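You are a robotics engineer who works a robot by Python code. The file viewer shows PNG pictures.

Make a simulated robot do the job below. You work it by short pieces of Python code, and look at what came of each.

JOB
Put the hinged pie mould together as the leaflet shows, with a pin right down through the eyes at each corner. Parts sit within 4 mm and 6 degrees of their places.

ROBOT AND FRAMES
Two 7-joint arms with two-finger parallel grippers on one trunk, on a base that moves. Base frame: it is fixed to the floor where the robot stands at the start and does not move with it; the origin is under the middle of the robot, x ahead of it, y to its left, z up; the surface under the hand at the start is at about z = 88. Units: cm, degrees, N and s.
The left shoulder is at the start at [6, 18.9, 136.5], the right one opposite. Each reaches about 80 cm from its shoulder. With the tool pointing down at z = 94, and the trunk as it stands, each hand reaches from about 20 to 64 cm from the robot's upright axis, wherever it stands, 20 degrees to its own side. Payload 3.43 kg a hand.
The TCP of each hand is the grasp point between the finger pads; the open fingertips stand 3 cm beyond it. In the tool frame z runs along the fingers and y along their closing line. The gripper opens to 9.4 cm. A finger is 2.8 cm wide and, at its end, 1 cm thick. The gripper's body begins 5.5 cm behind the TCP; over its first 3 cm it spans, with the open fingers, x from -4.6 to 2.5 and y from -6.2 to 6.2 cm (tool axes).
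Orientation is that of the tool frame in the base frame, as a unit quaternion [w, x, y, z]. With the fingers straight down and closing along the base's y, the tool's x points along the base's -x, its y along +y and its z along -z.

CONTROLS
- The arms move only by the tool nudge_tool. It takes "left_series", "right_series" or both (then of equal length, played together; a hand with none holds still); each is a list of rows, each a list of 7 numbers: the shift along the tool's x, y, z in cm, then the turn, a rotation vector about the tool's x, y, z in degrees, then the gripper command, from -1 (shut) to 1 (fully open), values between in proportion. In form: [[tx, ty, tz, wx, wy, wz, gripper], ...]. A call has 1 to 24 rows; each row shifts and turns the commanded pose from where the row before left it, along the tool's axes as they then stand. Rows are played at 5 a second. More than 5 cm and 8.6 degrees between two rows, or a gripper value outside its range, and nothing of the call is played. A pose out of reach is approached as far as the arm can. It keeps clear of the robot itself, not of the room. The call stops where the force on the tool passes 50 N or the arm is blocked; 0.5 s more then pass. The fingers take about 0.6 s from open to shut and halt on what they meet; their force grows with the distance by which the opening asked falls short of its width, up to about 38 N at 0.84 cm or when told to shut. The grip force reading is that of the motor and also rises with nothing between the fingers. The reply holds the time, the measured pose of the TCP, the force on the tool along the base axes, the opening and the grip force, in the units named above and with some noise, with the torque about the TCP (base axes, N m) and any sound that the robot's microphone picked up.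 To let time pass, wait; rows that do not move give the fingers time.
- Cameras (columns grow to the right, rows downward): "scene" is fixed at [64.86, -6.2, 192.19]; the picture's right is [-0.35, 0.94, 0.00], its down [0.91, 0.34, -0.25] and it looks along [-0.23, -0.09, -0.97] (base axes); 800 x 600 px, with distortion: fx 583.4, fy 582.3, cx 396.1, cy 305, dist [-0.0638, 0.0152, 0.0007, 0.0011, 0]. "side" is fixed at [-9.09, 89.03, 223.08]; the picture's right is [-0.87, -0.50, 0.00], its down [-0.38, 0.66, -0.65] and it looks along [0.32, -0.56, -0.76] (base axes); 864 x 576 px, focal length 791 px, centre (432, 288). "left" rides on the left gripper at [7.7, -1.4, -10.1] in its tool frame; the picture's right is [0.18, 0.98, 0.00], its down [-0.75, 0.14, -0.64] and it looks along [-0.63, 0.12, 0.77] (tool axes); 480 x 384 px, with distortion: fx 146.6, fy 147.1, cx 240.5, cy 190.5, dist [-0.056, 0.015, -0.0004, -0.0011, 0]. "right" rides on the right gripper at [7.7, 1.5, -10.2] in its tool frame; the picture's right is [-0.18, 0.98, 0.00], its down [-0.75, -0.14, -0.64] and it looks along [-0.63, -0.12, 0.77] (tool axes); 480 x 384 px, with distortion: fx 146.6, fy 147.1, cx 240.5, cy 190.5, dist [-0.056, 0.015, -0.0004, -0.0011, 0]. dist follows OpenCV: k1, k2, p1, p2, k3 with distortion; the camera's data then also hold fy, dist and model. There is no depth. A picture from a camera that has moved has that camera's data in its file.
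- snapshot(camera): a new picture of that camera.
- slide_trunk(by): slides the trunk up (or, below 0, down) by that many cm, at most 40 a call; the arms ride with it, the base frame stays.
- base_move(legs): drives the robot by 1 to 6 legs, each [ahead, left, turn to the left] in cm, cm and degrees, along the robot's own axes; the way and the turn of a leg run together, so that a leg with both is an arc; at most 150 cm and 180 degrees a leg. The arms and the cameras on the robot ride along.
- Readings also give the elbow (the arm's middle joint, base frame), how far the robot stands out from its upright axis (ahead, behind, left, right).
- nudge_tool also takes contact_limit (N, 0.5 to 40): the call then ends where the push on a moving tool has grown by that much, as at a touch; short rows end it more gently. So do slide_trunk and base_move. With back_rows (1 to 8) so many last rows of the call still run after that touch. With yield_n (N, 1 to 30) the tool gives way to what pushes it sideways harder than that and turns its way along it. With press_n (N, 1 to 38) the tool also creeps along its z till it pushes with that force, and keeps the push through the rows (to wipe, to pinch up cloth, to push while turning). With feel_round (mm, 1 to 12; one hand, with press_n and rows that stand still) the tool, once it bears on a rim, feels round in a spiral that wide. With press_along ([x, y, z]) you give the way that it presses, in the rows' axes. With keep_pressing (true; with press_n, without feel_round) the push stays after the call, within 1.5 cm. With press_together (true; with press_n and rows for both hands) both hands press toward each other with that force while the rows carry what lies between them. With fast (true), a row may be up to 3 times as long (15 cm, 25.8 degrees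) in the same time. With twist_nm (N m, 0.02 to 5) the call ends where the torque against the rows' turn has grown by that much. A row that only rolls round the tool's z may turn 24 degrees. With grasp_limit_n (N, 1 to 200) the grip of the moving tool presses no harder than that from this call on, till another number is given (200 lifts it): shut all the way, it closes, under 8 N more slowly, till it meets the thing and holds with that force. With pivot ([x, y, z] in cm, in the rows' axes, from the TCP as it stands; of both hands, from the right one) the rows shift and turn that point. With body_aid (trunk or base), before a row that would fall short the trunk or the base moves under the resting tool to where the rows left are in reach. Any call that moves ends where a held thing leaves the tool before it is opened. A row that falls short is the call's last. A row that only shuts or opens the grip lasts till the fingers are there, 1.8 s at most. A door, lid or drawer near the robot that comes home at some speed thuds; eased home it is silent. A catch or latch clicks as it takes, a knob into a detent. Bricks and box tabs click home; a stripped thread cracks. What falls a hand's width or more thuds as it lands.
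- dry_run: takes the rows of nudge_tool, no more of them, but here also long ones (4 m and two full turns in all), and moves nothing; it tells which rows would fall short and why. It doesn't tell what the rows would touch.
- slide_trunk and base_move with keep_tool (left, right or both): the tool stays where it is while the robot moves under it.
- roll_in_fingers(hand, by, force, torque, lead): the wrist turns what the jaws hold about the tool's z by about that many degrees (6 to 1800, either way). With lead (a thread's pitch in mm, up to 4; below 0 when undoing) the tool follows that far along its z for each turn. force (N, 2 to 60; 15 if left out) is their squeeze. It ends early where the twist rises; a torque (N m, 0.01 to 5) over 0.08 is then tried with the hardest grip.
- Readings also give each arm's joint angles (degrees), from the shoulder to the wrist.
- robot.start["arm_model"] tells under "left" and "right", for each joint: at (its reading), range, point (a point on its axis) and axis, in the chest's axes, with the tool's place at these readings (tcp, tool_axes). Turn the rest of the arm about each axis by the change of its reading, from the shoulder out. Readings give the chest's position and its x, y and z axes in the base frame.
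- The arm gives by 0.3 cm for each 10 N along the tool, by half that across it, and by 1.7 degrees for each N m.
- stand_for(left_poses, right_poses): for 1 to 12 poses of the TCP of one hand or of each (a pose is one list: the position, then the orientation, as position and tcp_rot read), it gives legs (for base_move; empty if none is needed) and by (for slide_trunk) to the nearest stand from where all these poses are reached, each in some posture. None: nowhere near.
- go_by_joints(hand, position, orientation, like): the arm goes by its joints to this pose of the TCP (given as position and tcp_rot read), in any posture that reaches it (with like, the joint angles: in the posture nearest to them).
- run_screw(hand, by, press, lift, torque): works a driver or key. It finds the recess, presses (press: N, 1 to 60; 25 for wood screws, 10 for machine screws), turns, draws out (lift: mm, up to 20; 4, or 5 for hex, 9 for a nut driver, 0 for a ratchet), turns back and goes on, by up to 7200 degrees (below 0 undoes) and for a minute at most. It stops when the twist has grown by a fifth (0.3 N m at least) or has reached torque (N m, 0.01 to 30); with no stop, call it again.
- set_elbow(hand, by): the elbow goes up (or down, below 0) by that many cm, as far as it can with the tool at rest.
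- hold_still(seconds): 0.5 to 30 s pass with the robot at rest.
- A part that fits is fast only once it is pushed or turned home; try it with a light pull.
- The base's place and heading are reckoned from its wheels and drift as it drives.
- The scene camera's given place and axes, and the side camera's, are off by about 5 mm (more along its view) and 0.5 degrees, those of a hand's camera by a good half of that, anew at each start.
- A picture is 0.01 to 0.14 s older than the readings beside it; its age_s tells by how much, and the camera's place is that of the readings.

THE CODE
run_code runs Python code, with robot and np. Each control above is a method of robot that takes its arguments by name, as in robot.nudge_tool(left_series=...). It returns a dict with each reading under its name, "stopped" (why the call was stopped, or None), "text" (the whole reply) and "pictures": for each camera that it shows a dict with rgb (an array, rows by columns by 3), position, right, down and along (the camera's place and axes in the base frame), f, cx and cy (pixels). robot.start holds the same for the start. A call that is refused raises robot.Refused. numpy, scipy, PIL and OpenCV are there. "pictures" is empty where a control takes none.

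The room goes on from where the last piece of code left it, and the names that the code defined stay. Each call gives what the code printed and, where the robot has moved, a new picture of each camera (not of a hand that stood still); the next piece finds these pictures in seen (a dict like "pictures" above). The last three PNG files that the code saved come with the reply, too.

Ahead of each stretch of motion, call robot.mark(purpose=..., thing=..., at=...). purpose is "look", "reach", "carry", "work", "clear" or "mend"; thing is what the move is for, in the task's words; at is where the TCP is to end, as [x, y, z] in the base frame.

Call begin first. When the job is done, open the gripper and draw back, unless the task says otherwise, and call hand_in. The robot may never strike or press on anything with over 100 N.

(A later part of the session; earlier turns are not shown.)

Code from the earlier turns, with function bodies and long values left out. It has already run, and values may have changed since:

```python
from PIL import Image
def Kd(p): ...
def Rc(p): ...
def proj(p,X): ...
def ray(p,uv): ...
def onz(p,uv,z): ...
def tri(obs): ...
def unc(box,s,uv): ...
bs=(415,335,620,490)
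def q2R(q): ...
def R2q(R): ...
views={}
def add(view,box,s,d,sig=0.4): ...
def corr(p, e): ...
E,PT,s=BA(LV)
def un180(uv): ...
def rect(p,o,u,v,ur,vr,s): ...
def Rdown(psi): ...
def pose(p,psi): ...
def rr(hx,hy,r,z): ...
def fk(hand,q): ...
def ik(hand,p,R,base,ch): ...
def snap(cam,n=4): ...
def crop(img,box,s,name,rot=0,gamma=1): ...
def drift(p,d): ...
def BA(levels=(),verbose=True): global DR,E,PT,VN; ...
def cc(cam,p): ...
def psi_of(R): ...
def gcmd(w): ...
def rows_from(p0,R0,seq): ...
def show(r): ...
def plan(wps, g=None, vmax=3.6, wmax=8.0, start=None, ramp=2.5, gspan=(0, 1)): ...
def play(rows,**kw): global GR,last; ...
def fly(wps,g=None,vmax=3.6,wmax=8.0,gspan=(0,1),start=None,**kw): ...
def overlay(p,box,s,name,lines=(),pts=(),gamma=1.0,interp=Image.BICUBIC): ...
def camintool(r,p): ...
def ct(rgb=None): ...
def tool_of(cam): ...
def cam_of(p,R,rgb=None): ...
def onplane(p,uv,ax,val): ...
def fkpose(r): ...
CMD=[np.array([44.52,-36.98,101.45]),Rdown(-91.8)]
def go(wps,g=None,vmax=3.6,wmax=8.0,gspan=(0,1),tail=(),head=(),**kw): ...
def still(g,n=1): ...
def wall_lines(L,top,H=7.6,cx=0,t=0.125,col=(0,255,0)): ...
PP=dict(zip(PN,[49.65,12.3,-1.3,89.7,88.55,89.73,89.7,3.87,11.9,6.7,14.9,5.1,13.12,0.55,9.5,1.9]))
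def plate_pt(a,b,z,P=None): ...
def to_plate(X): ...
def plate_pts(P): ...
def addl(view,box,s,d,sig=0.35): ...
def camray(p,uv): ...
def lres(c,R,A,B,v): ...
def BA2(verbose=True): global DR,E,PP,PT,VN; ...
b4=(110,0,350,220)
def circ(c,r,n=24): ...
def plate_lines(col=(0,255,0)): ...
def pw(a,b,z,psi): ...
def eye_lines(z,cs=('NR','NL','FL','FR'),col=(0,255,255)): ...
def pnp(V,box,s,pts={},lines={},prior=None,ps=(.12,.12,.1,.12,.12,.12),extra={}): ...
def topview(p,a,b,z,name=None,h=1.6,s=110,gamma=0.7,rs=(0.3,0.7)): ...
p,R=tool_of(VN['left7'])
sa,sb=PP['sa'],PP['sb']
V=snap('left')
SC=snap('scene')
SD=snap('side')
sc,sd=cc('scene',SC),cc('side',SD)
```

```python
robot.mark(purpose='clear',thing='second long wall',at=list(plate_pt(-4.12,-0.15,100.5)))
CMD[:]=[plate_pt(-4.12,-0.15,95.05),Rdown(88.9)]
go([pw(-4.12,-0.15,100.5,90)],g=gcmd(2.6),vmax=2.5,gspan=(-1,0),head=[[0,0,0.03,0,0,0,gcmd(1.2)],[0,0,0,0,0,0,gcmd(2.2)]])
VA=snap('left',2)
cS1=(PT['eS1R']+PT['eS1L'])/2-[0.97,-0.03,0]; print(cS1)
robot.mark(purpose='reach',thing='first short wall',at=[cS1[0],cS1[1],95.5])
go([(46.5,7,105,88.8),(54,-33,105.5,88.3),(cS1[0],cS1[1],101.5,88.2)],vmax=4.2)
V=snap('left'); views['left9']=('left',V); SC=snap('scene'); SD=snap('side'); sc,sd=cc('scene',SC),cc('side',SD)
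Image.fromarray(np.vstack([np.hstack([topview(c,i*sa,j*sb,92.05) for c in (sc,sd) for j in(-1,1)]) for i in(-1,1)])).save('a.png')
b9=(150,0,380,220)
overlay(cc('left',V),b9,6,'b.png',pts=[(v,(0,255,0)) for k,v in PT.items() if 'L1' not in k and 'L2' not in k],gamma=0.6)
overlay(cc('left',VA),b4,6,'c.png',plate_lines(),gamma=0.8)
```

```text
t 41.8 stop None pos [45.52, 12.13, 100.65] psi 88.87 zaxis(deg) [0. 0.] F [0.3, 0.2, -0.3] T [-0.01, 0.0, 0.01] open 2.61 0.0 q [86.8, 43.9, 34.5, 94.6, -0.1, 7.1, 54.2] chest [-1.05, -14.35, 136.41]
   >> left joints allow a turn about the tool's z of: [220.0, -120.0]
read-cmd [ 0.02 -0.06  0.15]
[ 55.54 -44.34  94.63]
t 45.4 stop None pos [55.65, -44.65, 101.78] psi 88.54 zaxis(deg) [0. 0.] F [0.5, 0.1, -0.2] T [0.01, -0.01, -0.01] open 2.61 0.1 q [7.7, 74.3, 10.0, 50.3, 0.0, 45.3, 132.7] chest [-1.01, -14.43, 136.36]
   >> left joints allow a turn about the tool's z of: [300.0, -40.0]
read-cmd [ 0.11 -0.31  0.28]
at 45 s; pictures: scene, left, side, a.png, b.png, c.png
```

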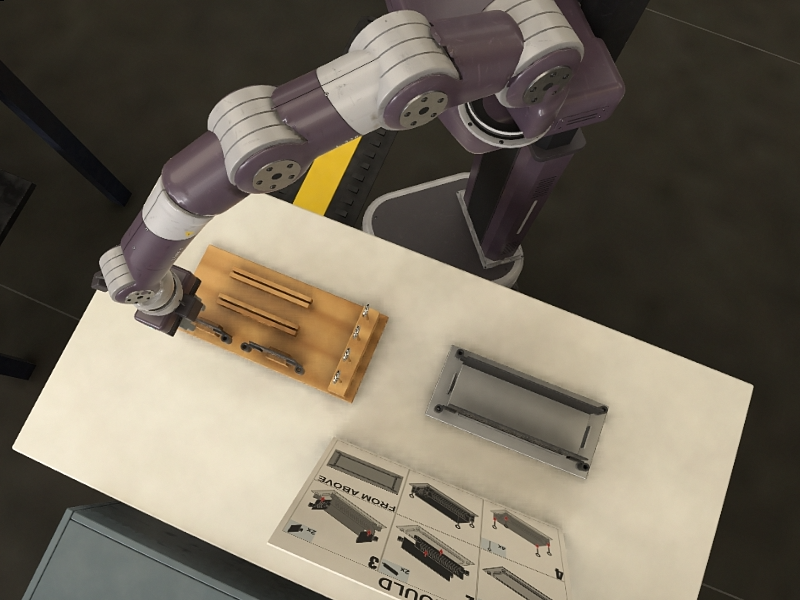

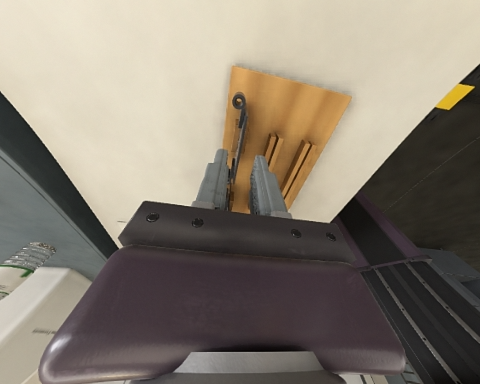

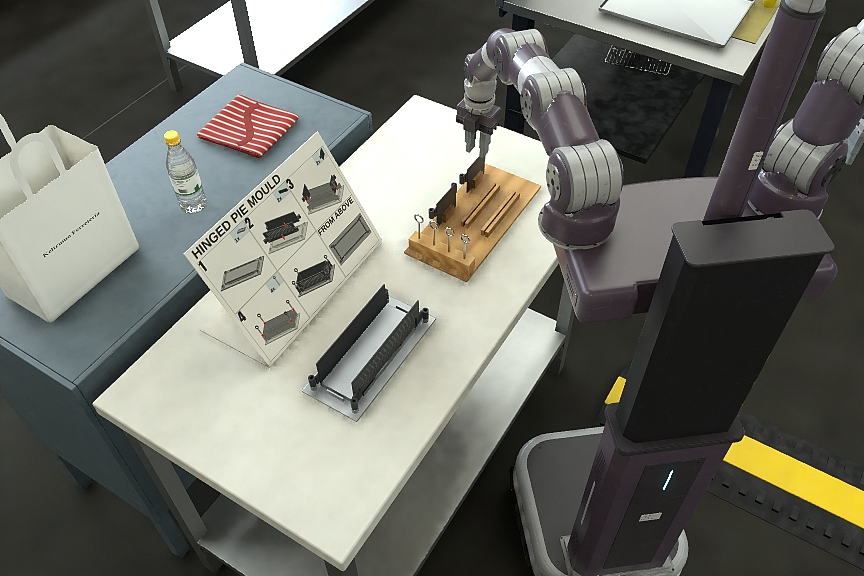

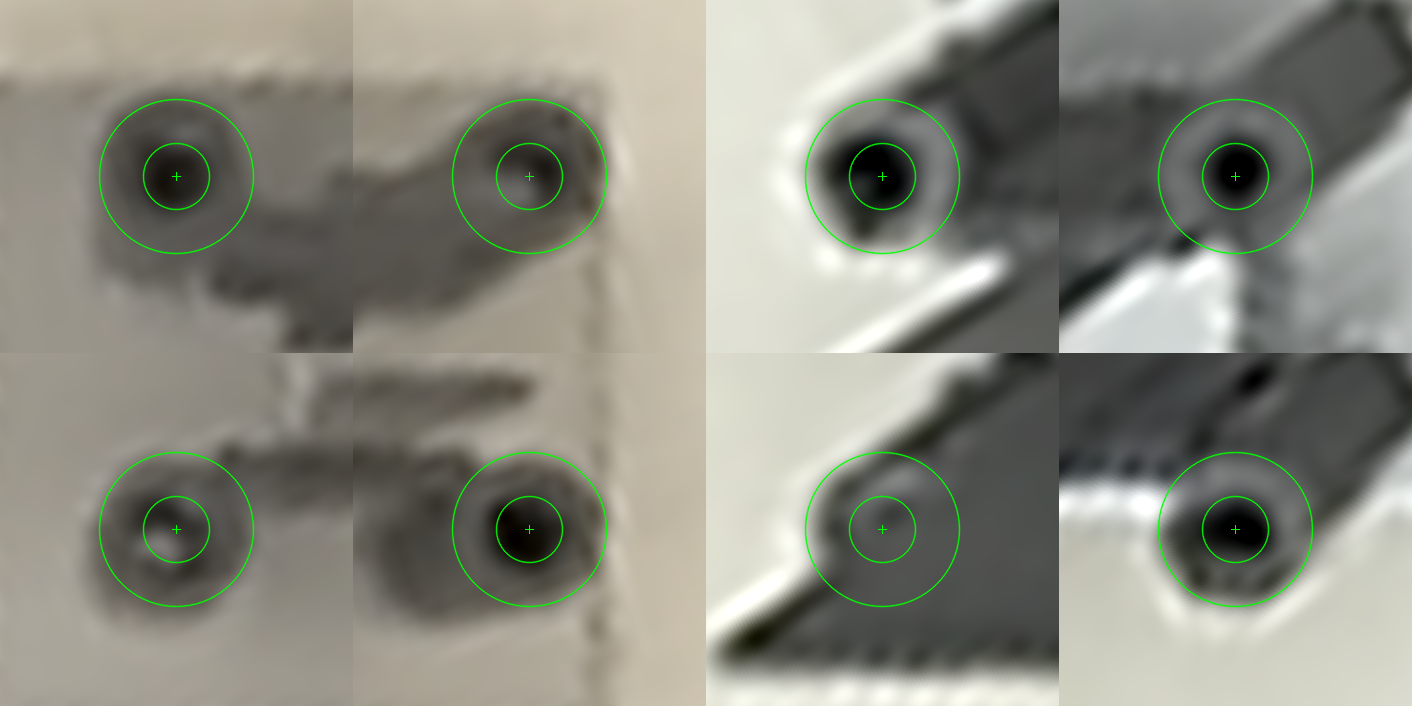

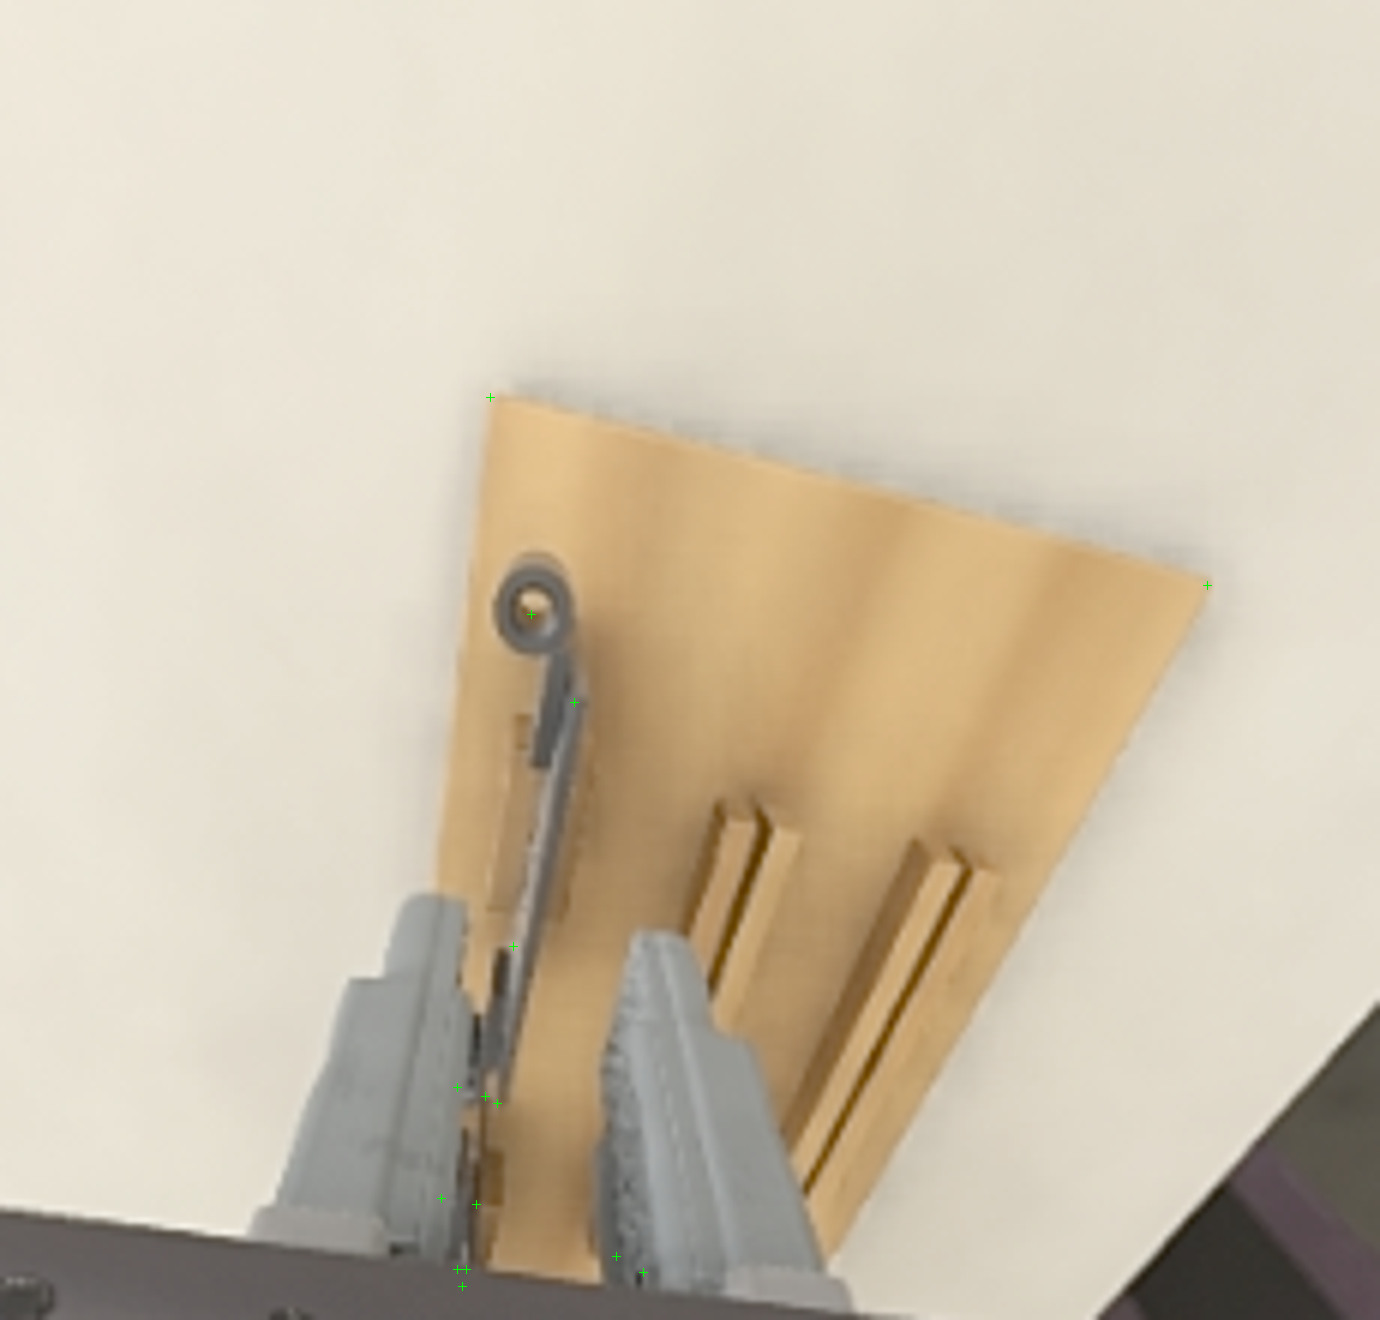

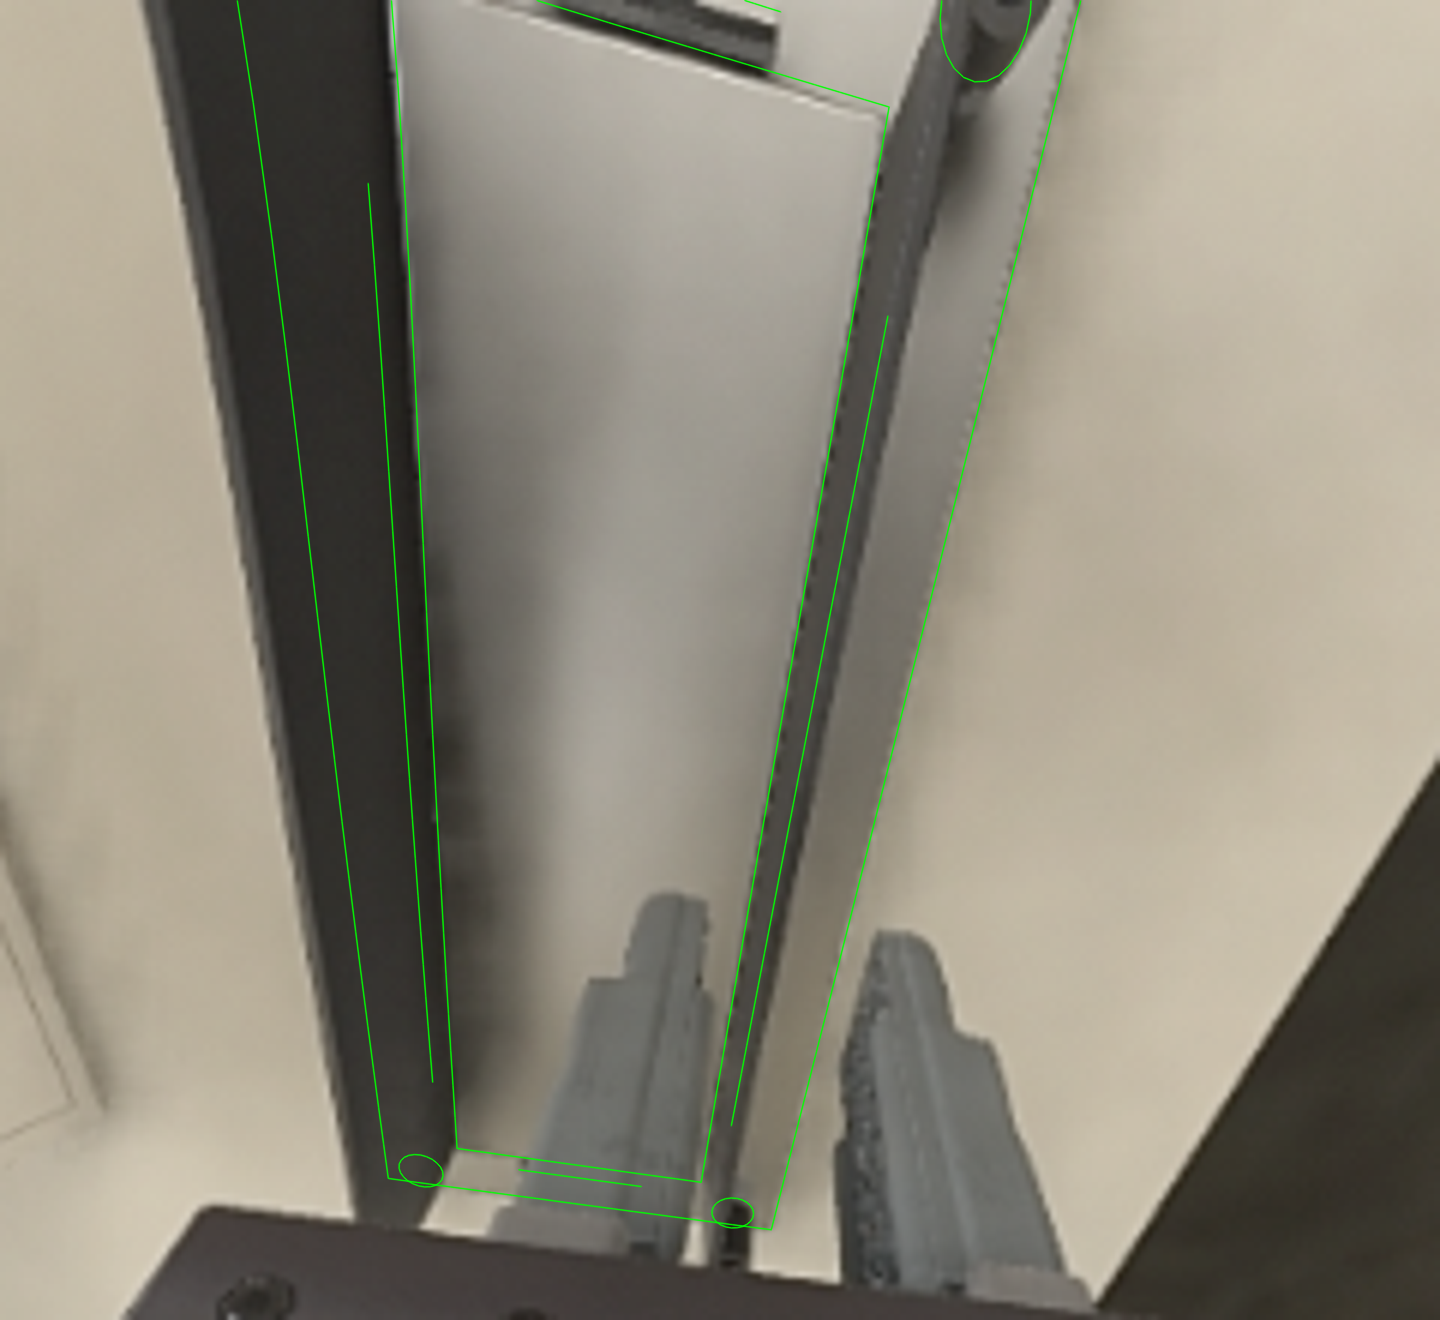

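```python
add('left9',b9,6,dict(kFR=(493,392),kNR=(1213,580),eS1R=(533,611),S1R=(578,697)),0.3)
views['left8']=('left',VA)
add('left8',b4,6,dict(rNR=(884,120),jNR=(778,27),rFL=(456,1150)))
addl('left8',b4,6,dict(cNR_cNL=[(1075,10),(990,350),(868,830)],rFR_rFL=[(389,20),(411,380),(434,800)],rNR_rFR=[(500,8),(700,68)]))
BA2()
CMD[:]=tool_of(VN['left9']); print(CMD[0],psi_of(CMD[1]),np.degrees(CMD[1][:2,2]))
cS1=(PT['eS1R']+PT['eS1L'])/2-[0.95,-0.03,0]; print(cS1,PT['eS1R'],PT['eS1L'],PT['S1R'],PT['S1L'])
go([(cS1[0],cS1[1],95.5,88.25)],g=gcmd(2.2),vmax=2.2,tail=still(-1))
G3=snap('left')
overlay(ct(G3['rgb']),(190,20,330,200),7,'a.png',[(circ((5.1,-0.97,0.9),0.7),(0,255,0))]+wall_lines(8.45,-0.75)[:2],gamma=0.6)
```

```text
{'scene': array([ 0.21, -0.23,  0.05, -0.07,  0.29, -0.25]), 'side': array([ 0.19, -0.04,  0.08, -0.06, -0.08,  0.13]), 'left': array([ 0.12,  0.14,  0.28, -0.22,  0.04,  0.08]), 'right': array([ 0.07, -0.01,  0.07,  0.01,  0.04,  0.13])} drift [-0.26  0.01  0.42] cost 89.41962637084525 608
{'left0': array([-0.01,  0.02, -0.03,  0.02,  0.02,  0.02]), 'right0': array([ 0.02, -0.  ,  0.01,  0.  ,  0.01,  0.02]), 'left1': array([-0.05, -0.02, -0.08,  0.01,  0.06, -0.05]), 'left2': array([ 0.08, -0.08, -0.  , -0.03, -0.02, -0.01]), 'left3': array([-0.06,  0.11,  0.05, -0.06,  0.04, -0.04]), 'left4': array([ 0.02,  0.05,  0.01,  0.01, -0.01,  0.02]), 'left6': array([ 0.01, -0.01,  0.06,  0.04, -0.05,  0.08]), 'left5': array([ 0.03, -0.  , -0.07,  0.02,  0.02, -0.02]), 'left7': array([-0.04,  0.  ,  0.1 , -0.03, -0.04,  0.02]), 'left9': array([-0.04,  0.03,  0.05, -0.02, -0.03, -0.  ]), 'left8': array([ 0.05, -0.06, -0.06,  0.01,  0.01,  0.01])}
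{'cx': 49.632, 'cy': 12.309, 'yaw': -1.152, 'zr': 89.625, 'zc': 88.4, 'zs': 89.609, 'zg': 89.542, 'ra': 3.891, 'rb': 11.917, 'ca': 6.726, 'cb': 14.888, 'sa': 5.111, 'sb': 13.139, 'gw': 0.631, 'gl': 9.484, 'gs': 2.006}
big left0 L2L [-1.03 -0.69]
big left0 S2L [-0.77 -0.49]
big scene0 gFL [-0.33  1.04]
big left0 jNR [0.16 0.96]
big left0 jNL [-0.33  1.09]
[ 55.51 -44.55 101.76] 88.41924868261013 [ 0.07 -0.01]
[ 55.56 -44.35  94.6 ] [ 56.37 -49.49  94.6 ] [ 56.66 -39.27  94.6 ] [ 55.48 -48.61  96.22] [ 55.74 -40.17  96.22]
t 48.1 stop None pos [55.8, -44.27, 95.48] psi 88.38 zaxis(deg) [-0.08 -0.08] F [-1.6, -1.2, 0.0] T [-0.03, 0.02, 0.01] open 0.66 38.0 q [8.0, 86.5, 7.5, 41.0, 0.1, 44.9, 132.3] chest [-1.01, -14.44, 136.36]
   >> left joints allow a turn about the tool's z of: [300.0, -40.0]
read-cmd [ 0.24  0.08 -0.02]
at 48 s; pictures: scene, left, side, a.png
```

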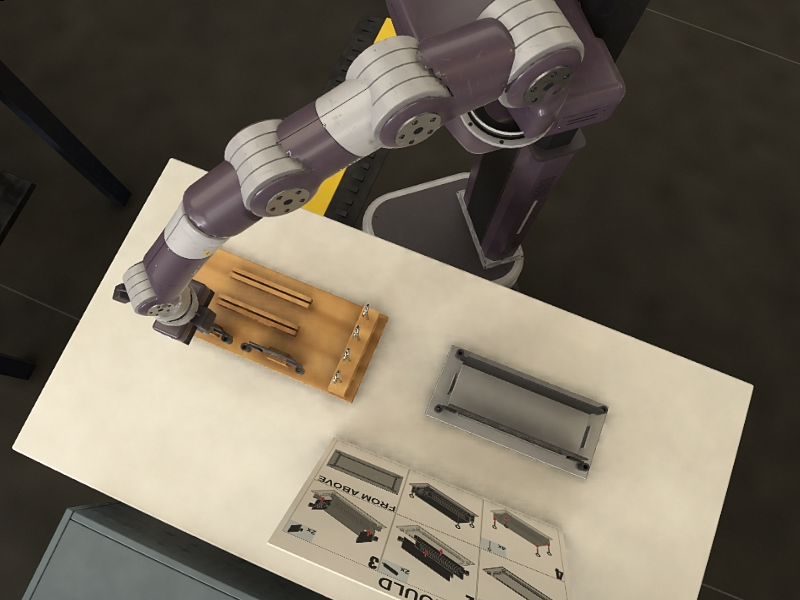

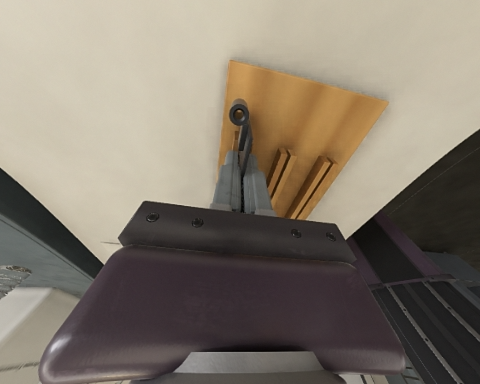

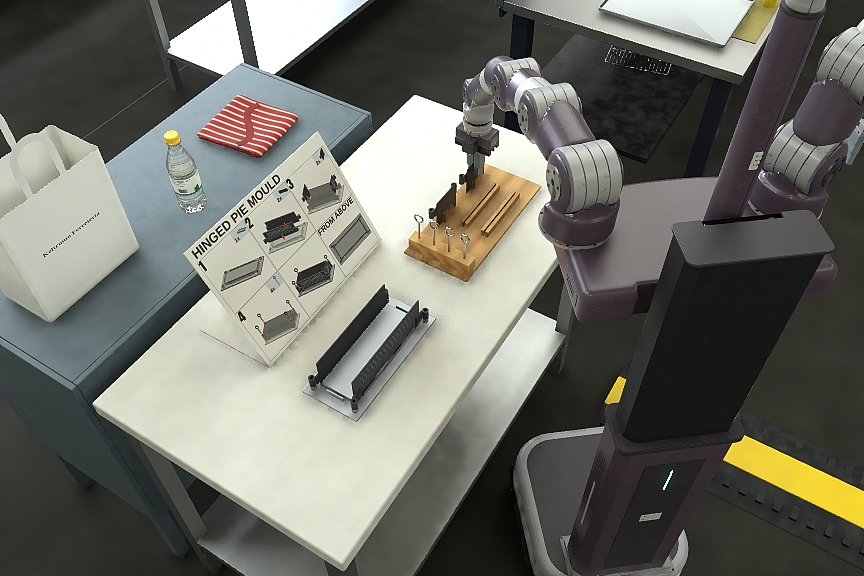

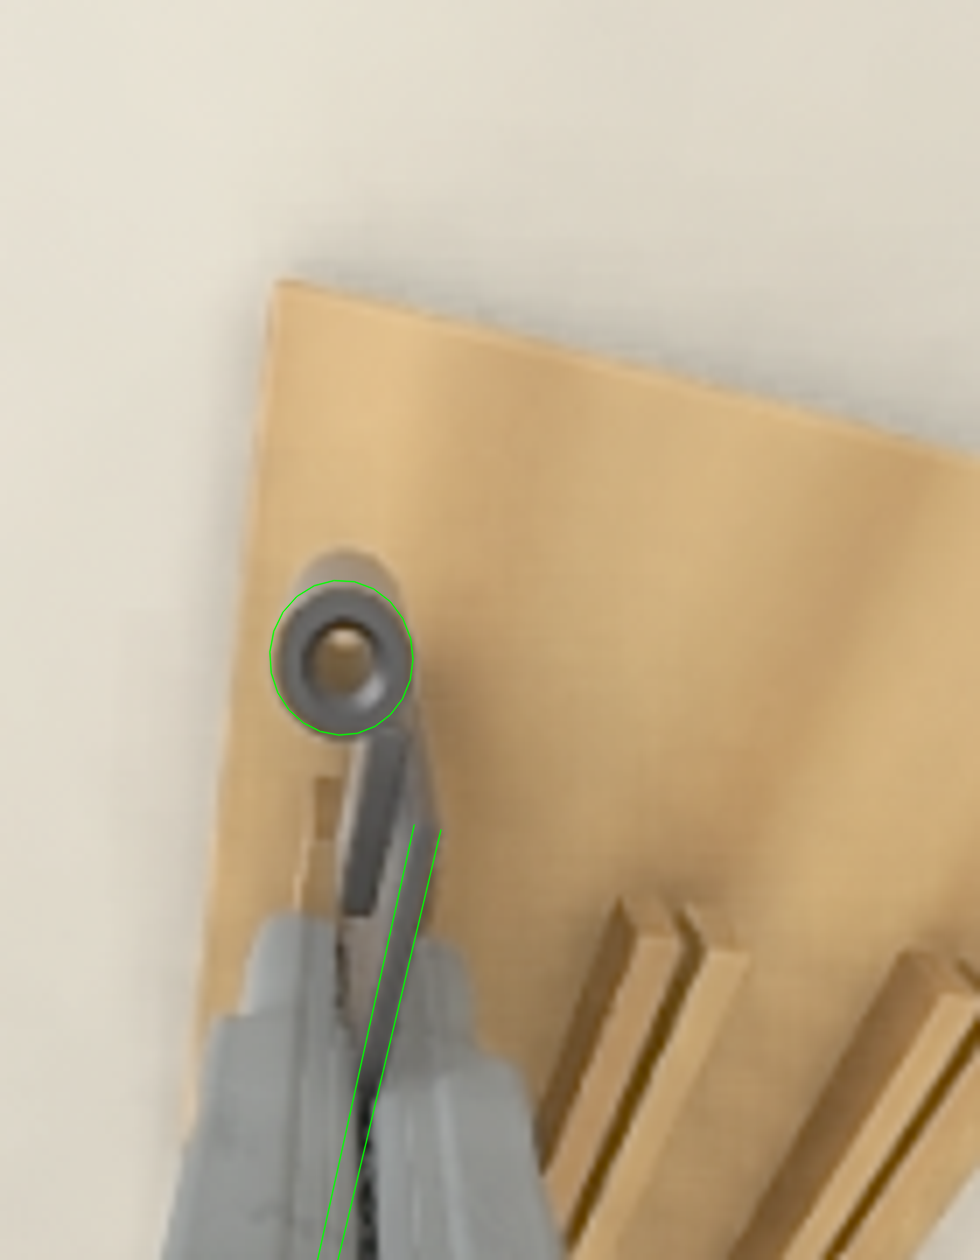

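```python
robot.mark(purpose='carry',thing='first short wall to the right end of the mould',at=list(plate_pt(0,-12.19,95.2)))
go([(cS1[0],cS1[1],99.3,88.25),(53.5,-43,105.5,86),(51.5,-34,109.3,62),(49.5,-11,109,8),pw(0,-14,105,0),pw(0,-12.95,99.6,0)],vmax=3.8,wmax=8.4)
V=snap('left'); views['left10']=('left',V); SC=snap('scene'); SD=snap('side')
p,R=tool_of(cc('left',V)); print(to_plate(p),psi_of(R),np.degrees(R[:2,2]))
b10=(190,50,370,220)
overlay(cc('left',V),b10,8,'a.png',pts=[(v,(0,255,0)) for v in plate_pts(PP).values()],gamma=0.6)
overlay(cc('scene',SC),(400,310,540,440),8,'b.png',gamma=0.8)
overlay(cc('side',SD),(360,240,460,350),10,'c.png',gamma=0.7)
```

```text
t 52.9 stop None pos [49.65, -0.28, 99.27] psi -1.15 zaxis(deg) [-0.11  0.12] F [-0.9, -0.2, -0.9] T [0.05, -0.02, -0.02] open 0.66 38.0 q [64.3, 44.8, 37.1, 93.8, -1.3, 4.3, -12.2] chest [-0.94, -14.35, 136.47]
   >> left joints allow a turn about the tool's z of: [320.0, -350.0]
read-cmd [ 0.28  0.36 -0.33]
[  0.25 -12.6   99.41] -1.053635966359206 [-0.23  0.1 ]
at 53 s; pictures: scene, left, side, a.png, b.png, c.png
```

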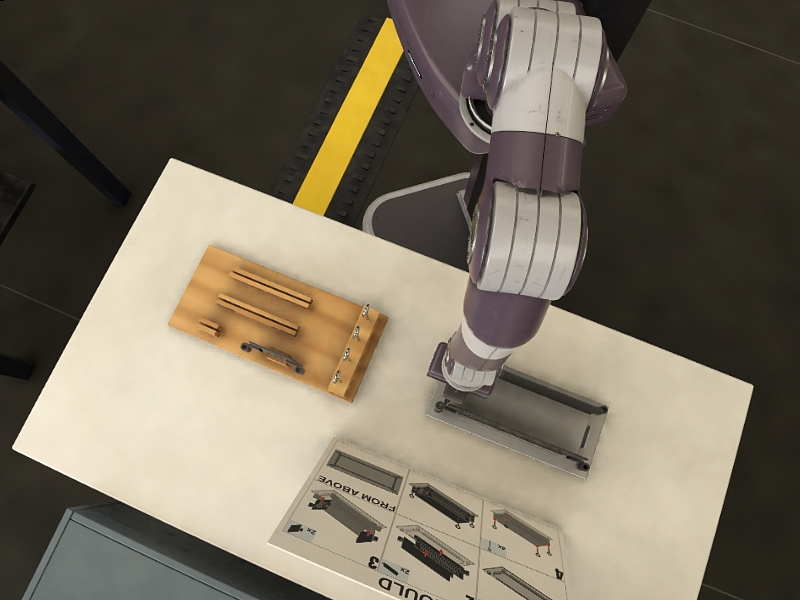

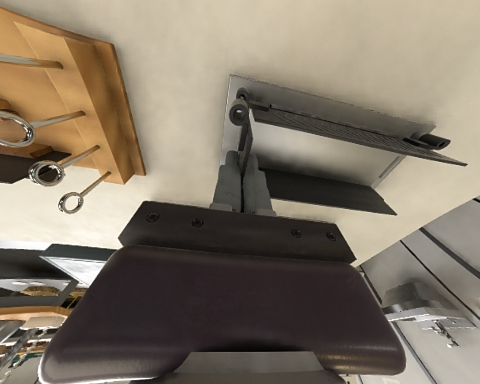

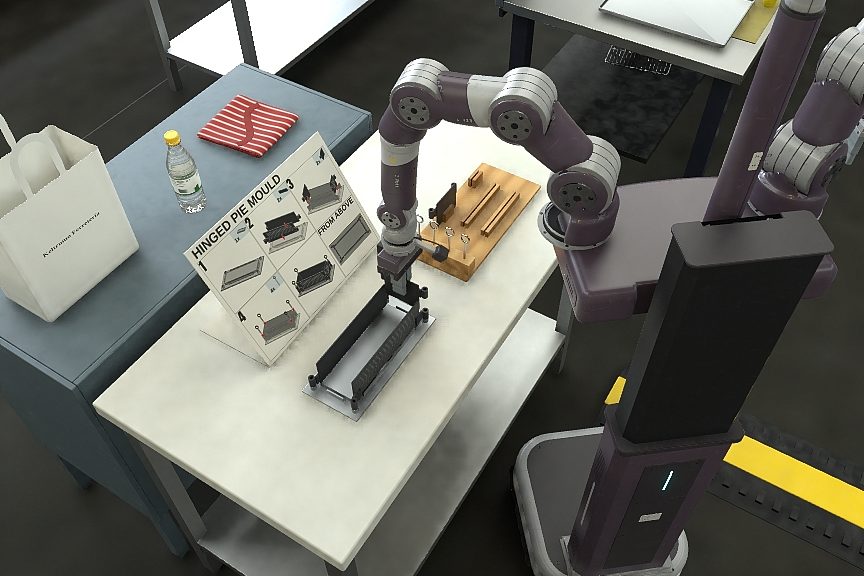

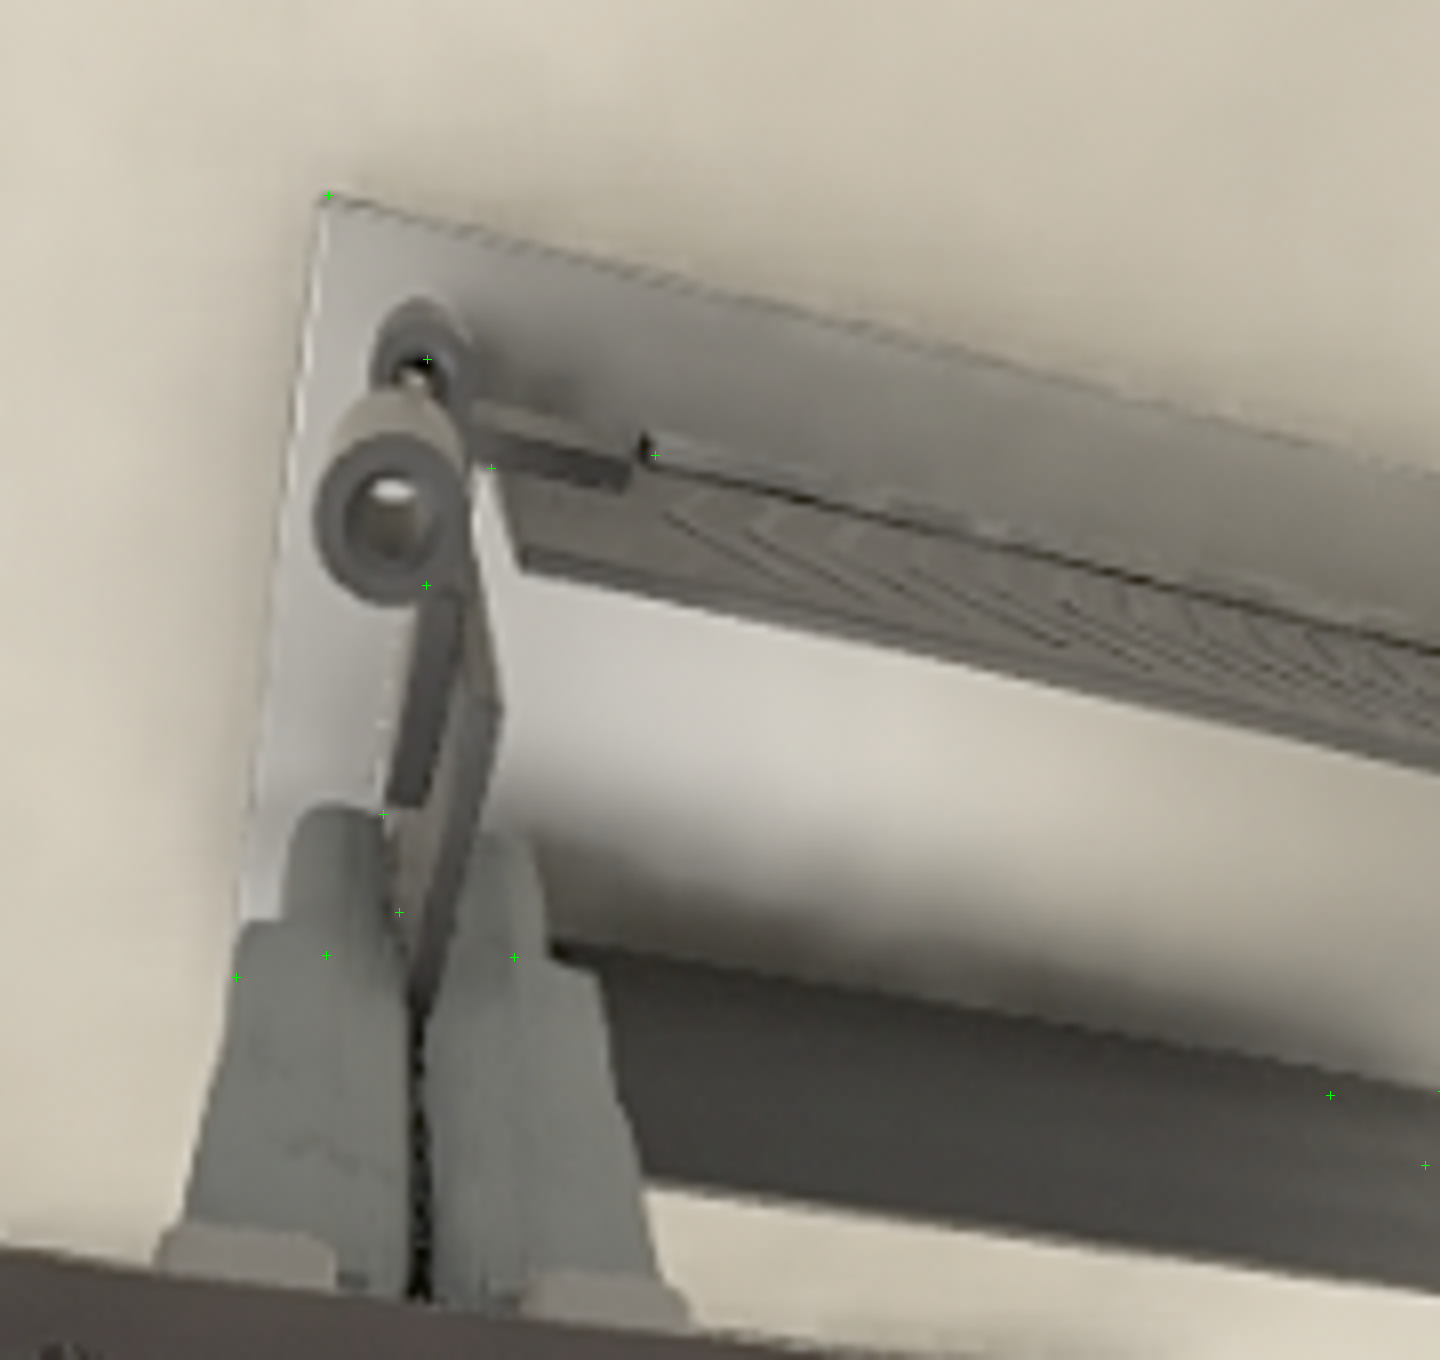

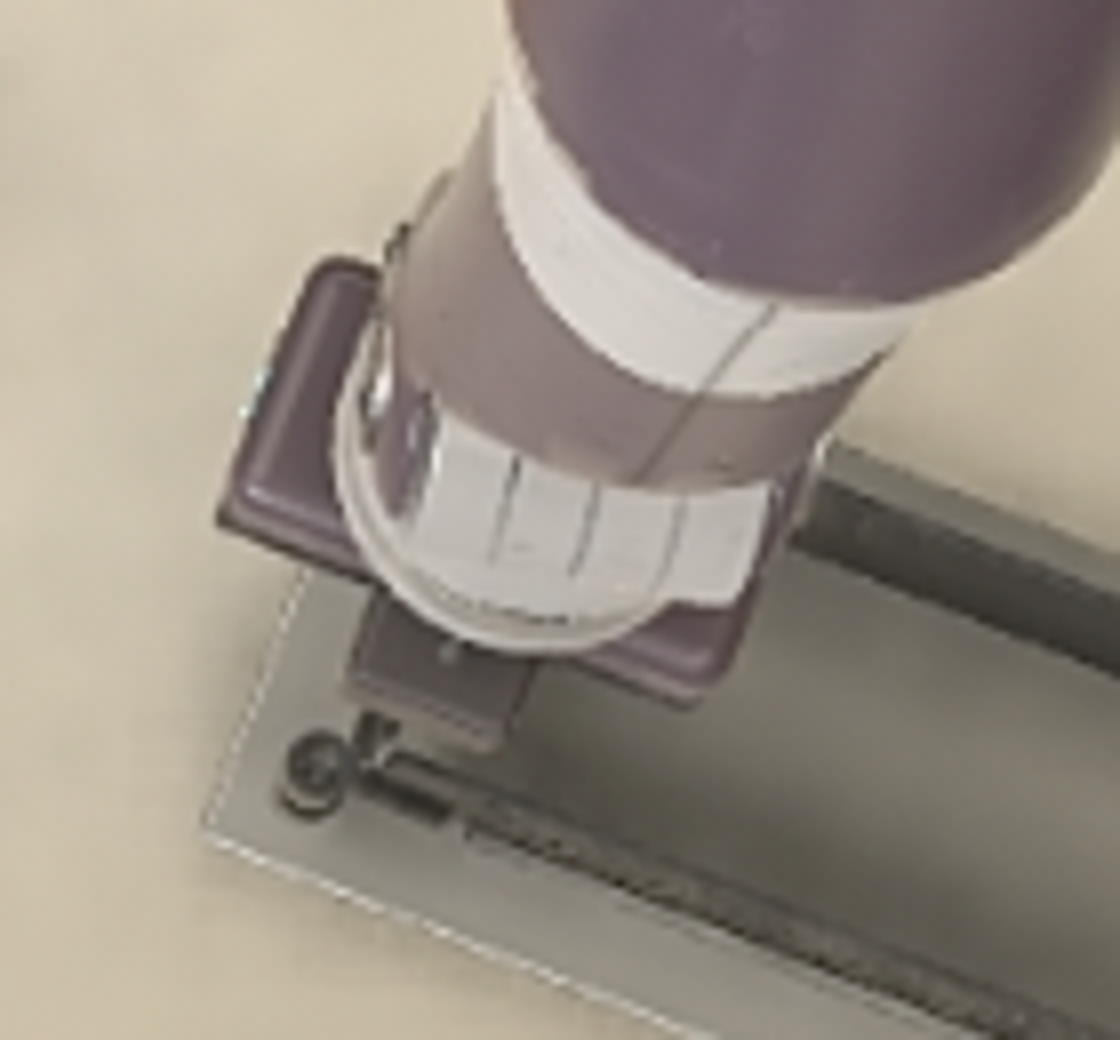

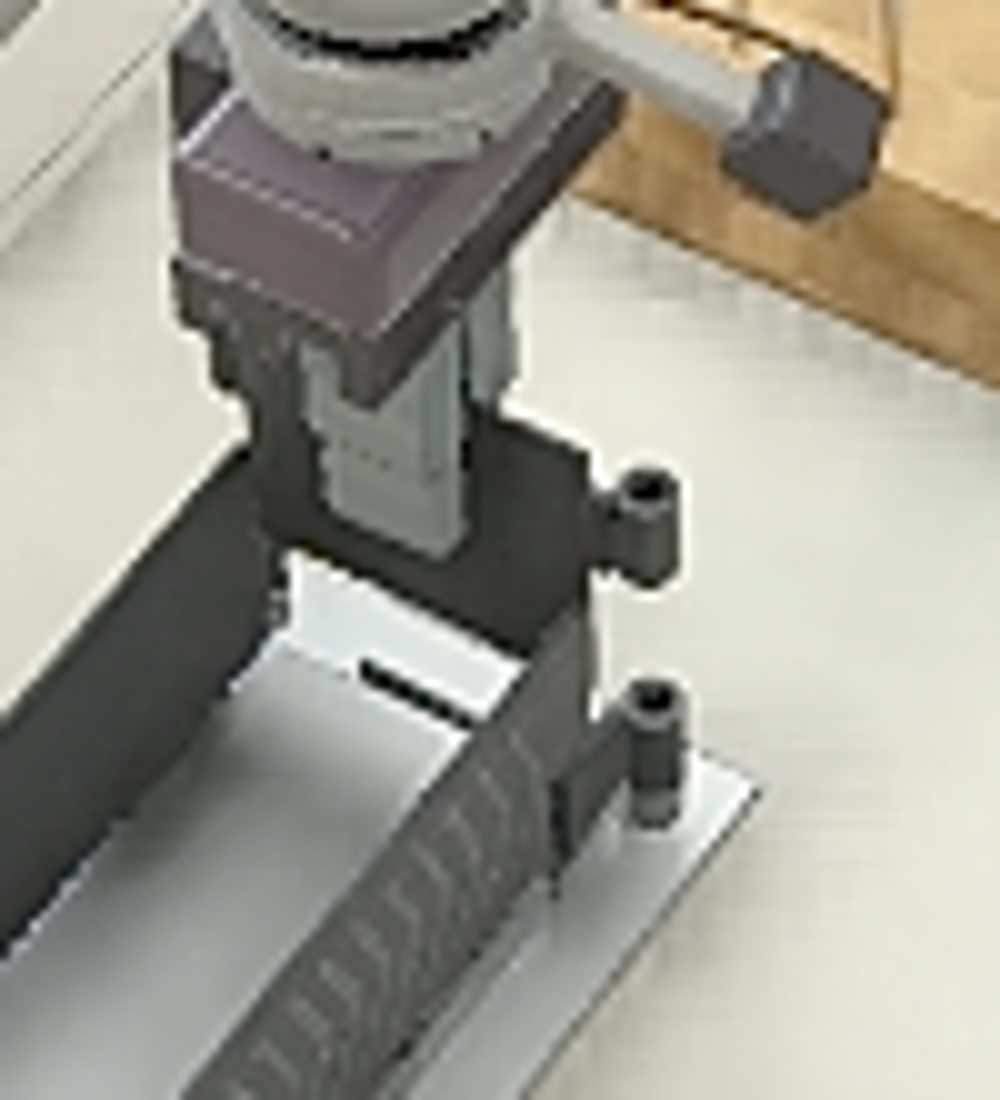

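```python
overlay(cc('left',V),(0,20,160,225),7,'a.png',pts=[(v,(0,255,0)) for k,v in PT.items() if k[0] in 'kbph'],gamma=0.7)
overlay(cc('left',V),(350,105,480,225),9,'b.png',pts=[(v,(0,255,0)) for v in plate_pts(PP).values()],gamma=0.6)
overlay(cc('left',V),(215,68,285,145),16,'c.png',gamma=0.55)
```

```text
at 53 s; pictures: a.png, b.png, c.png
```

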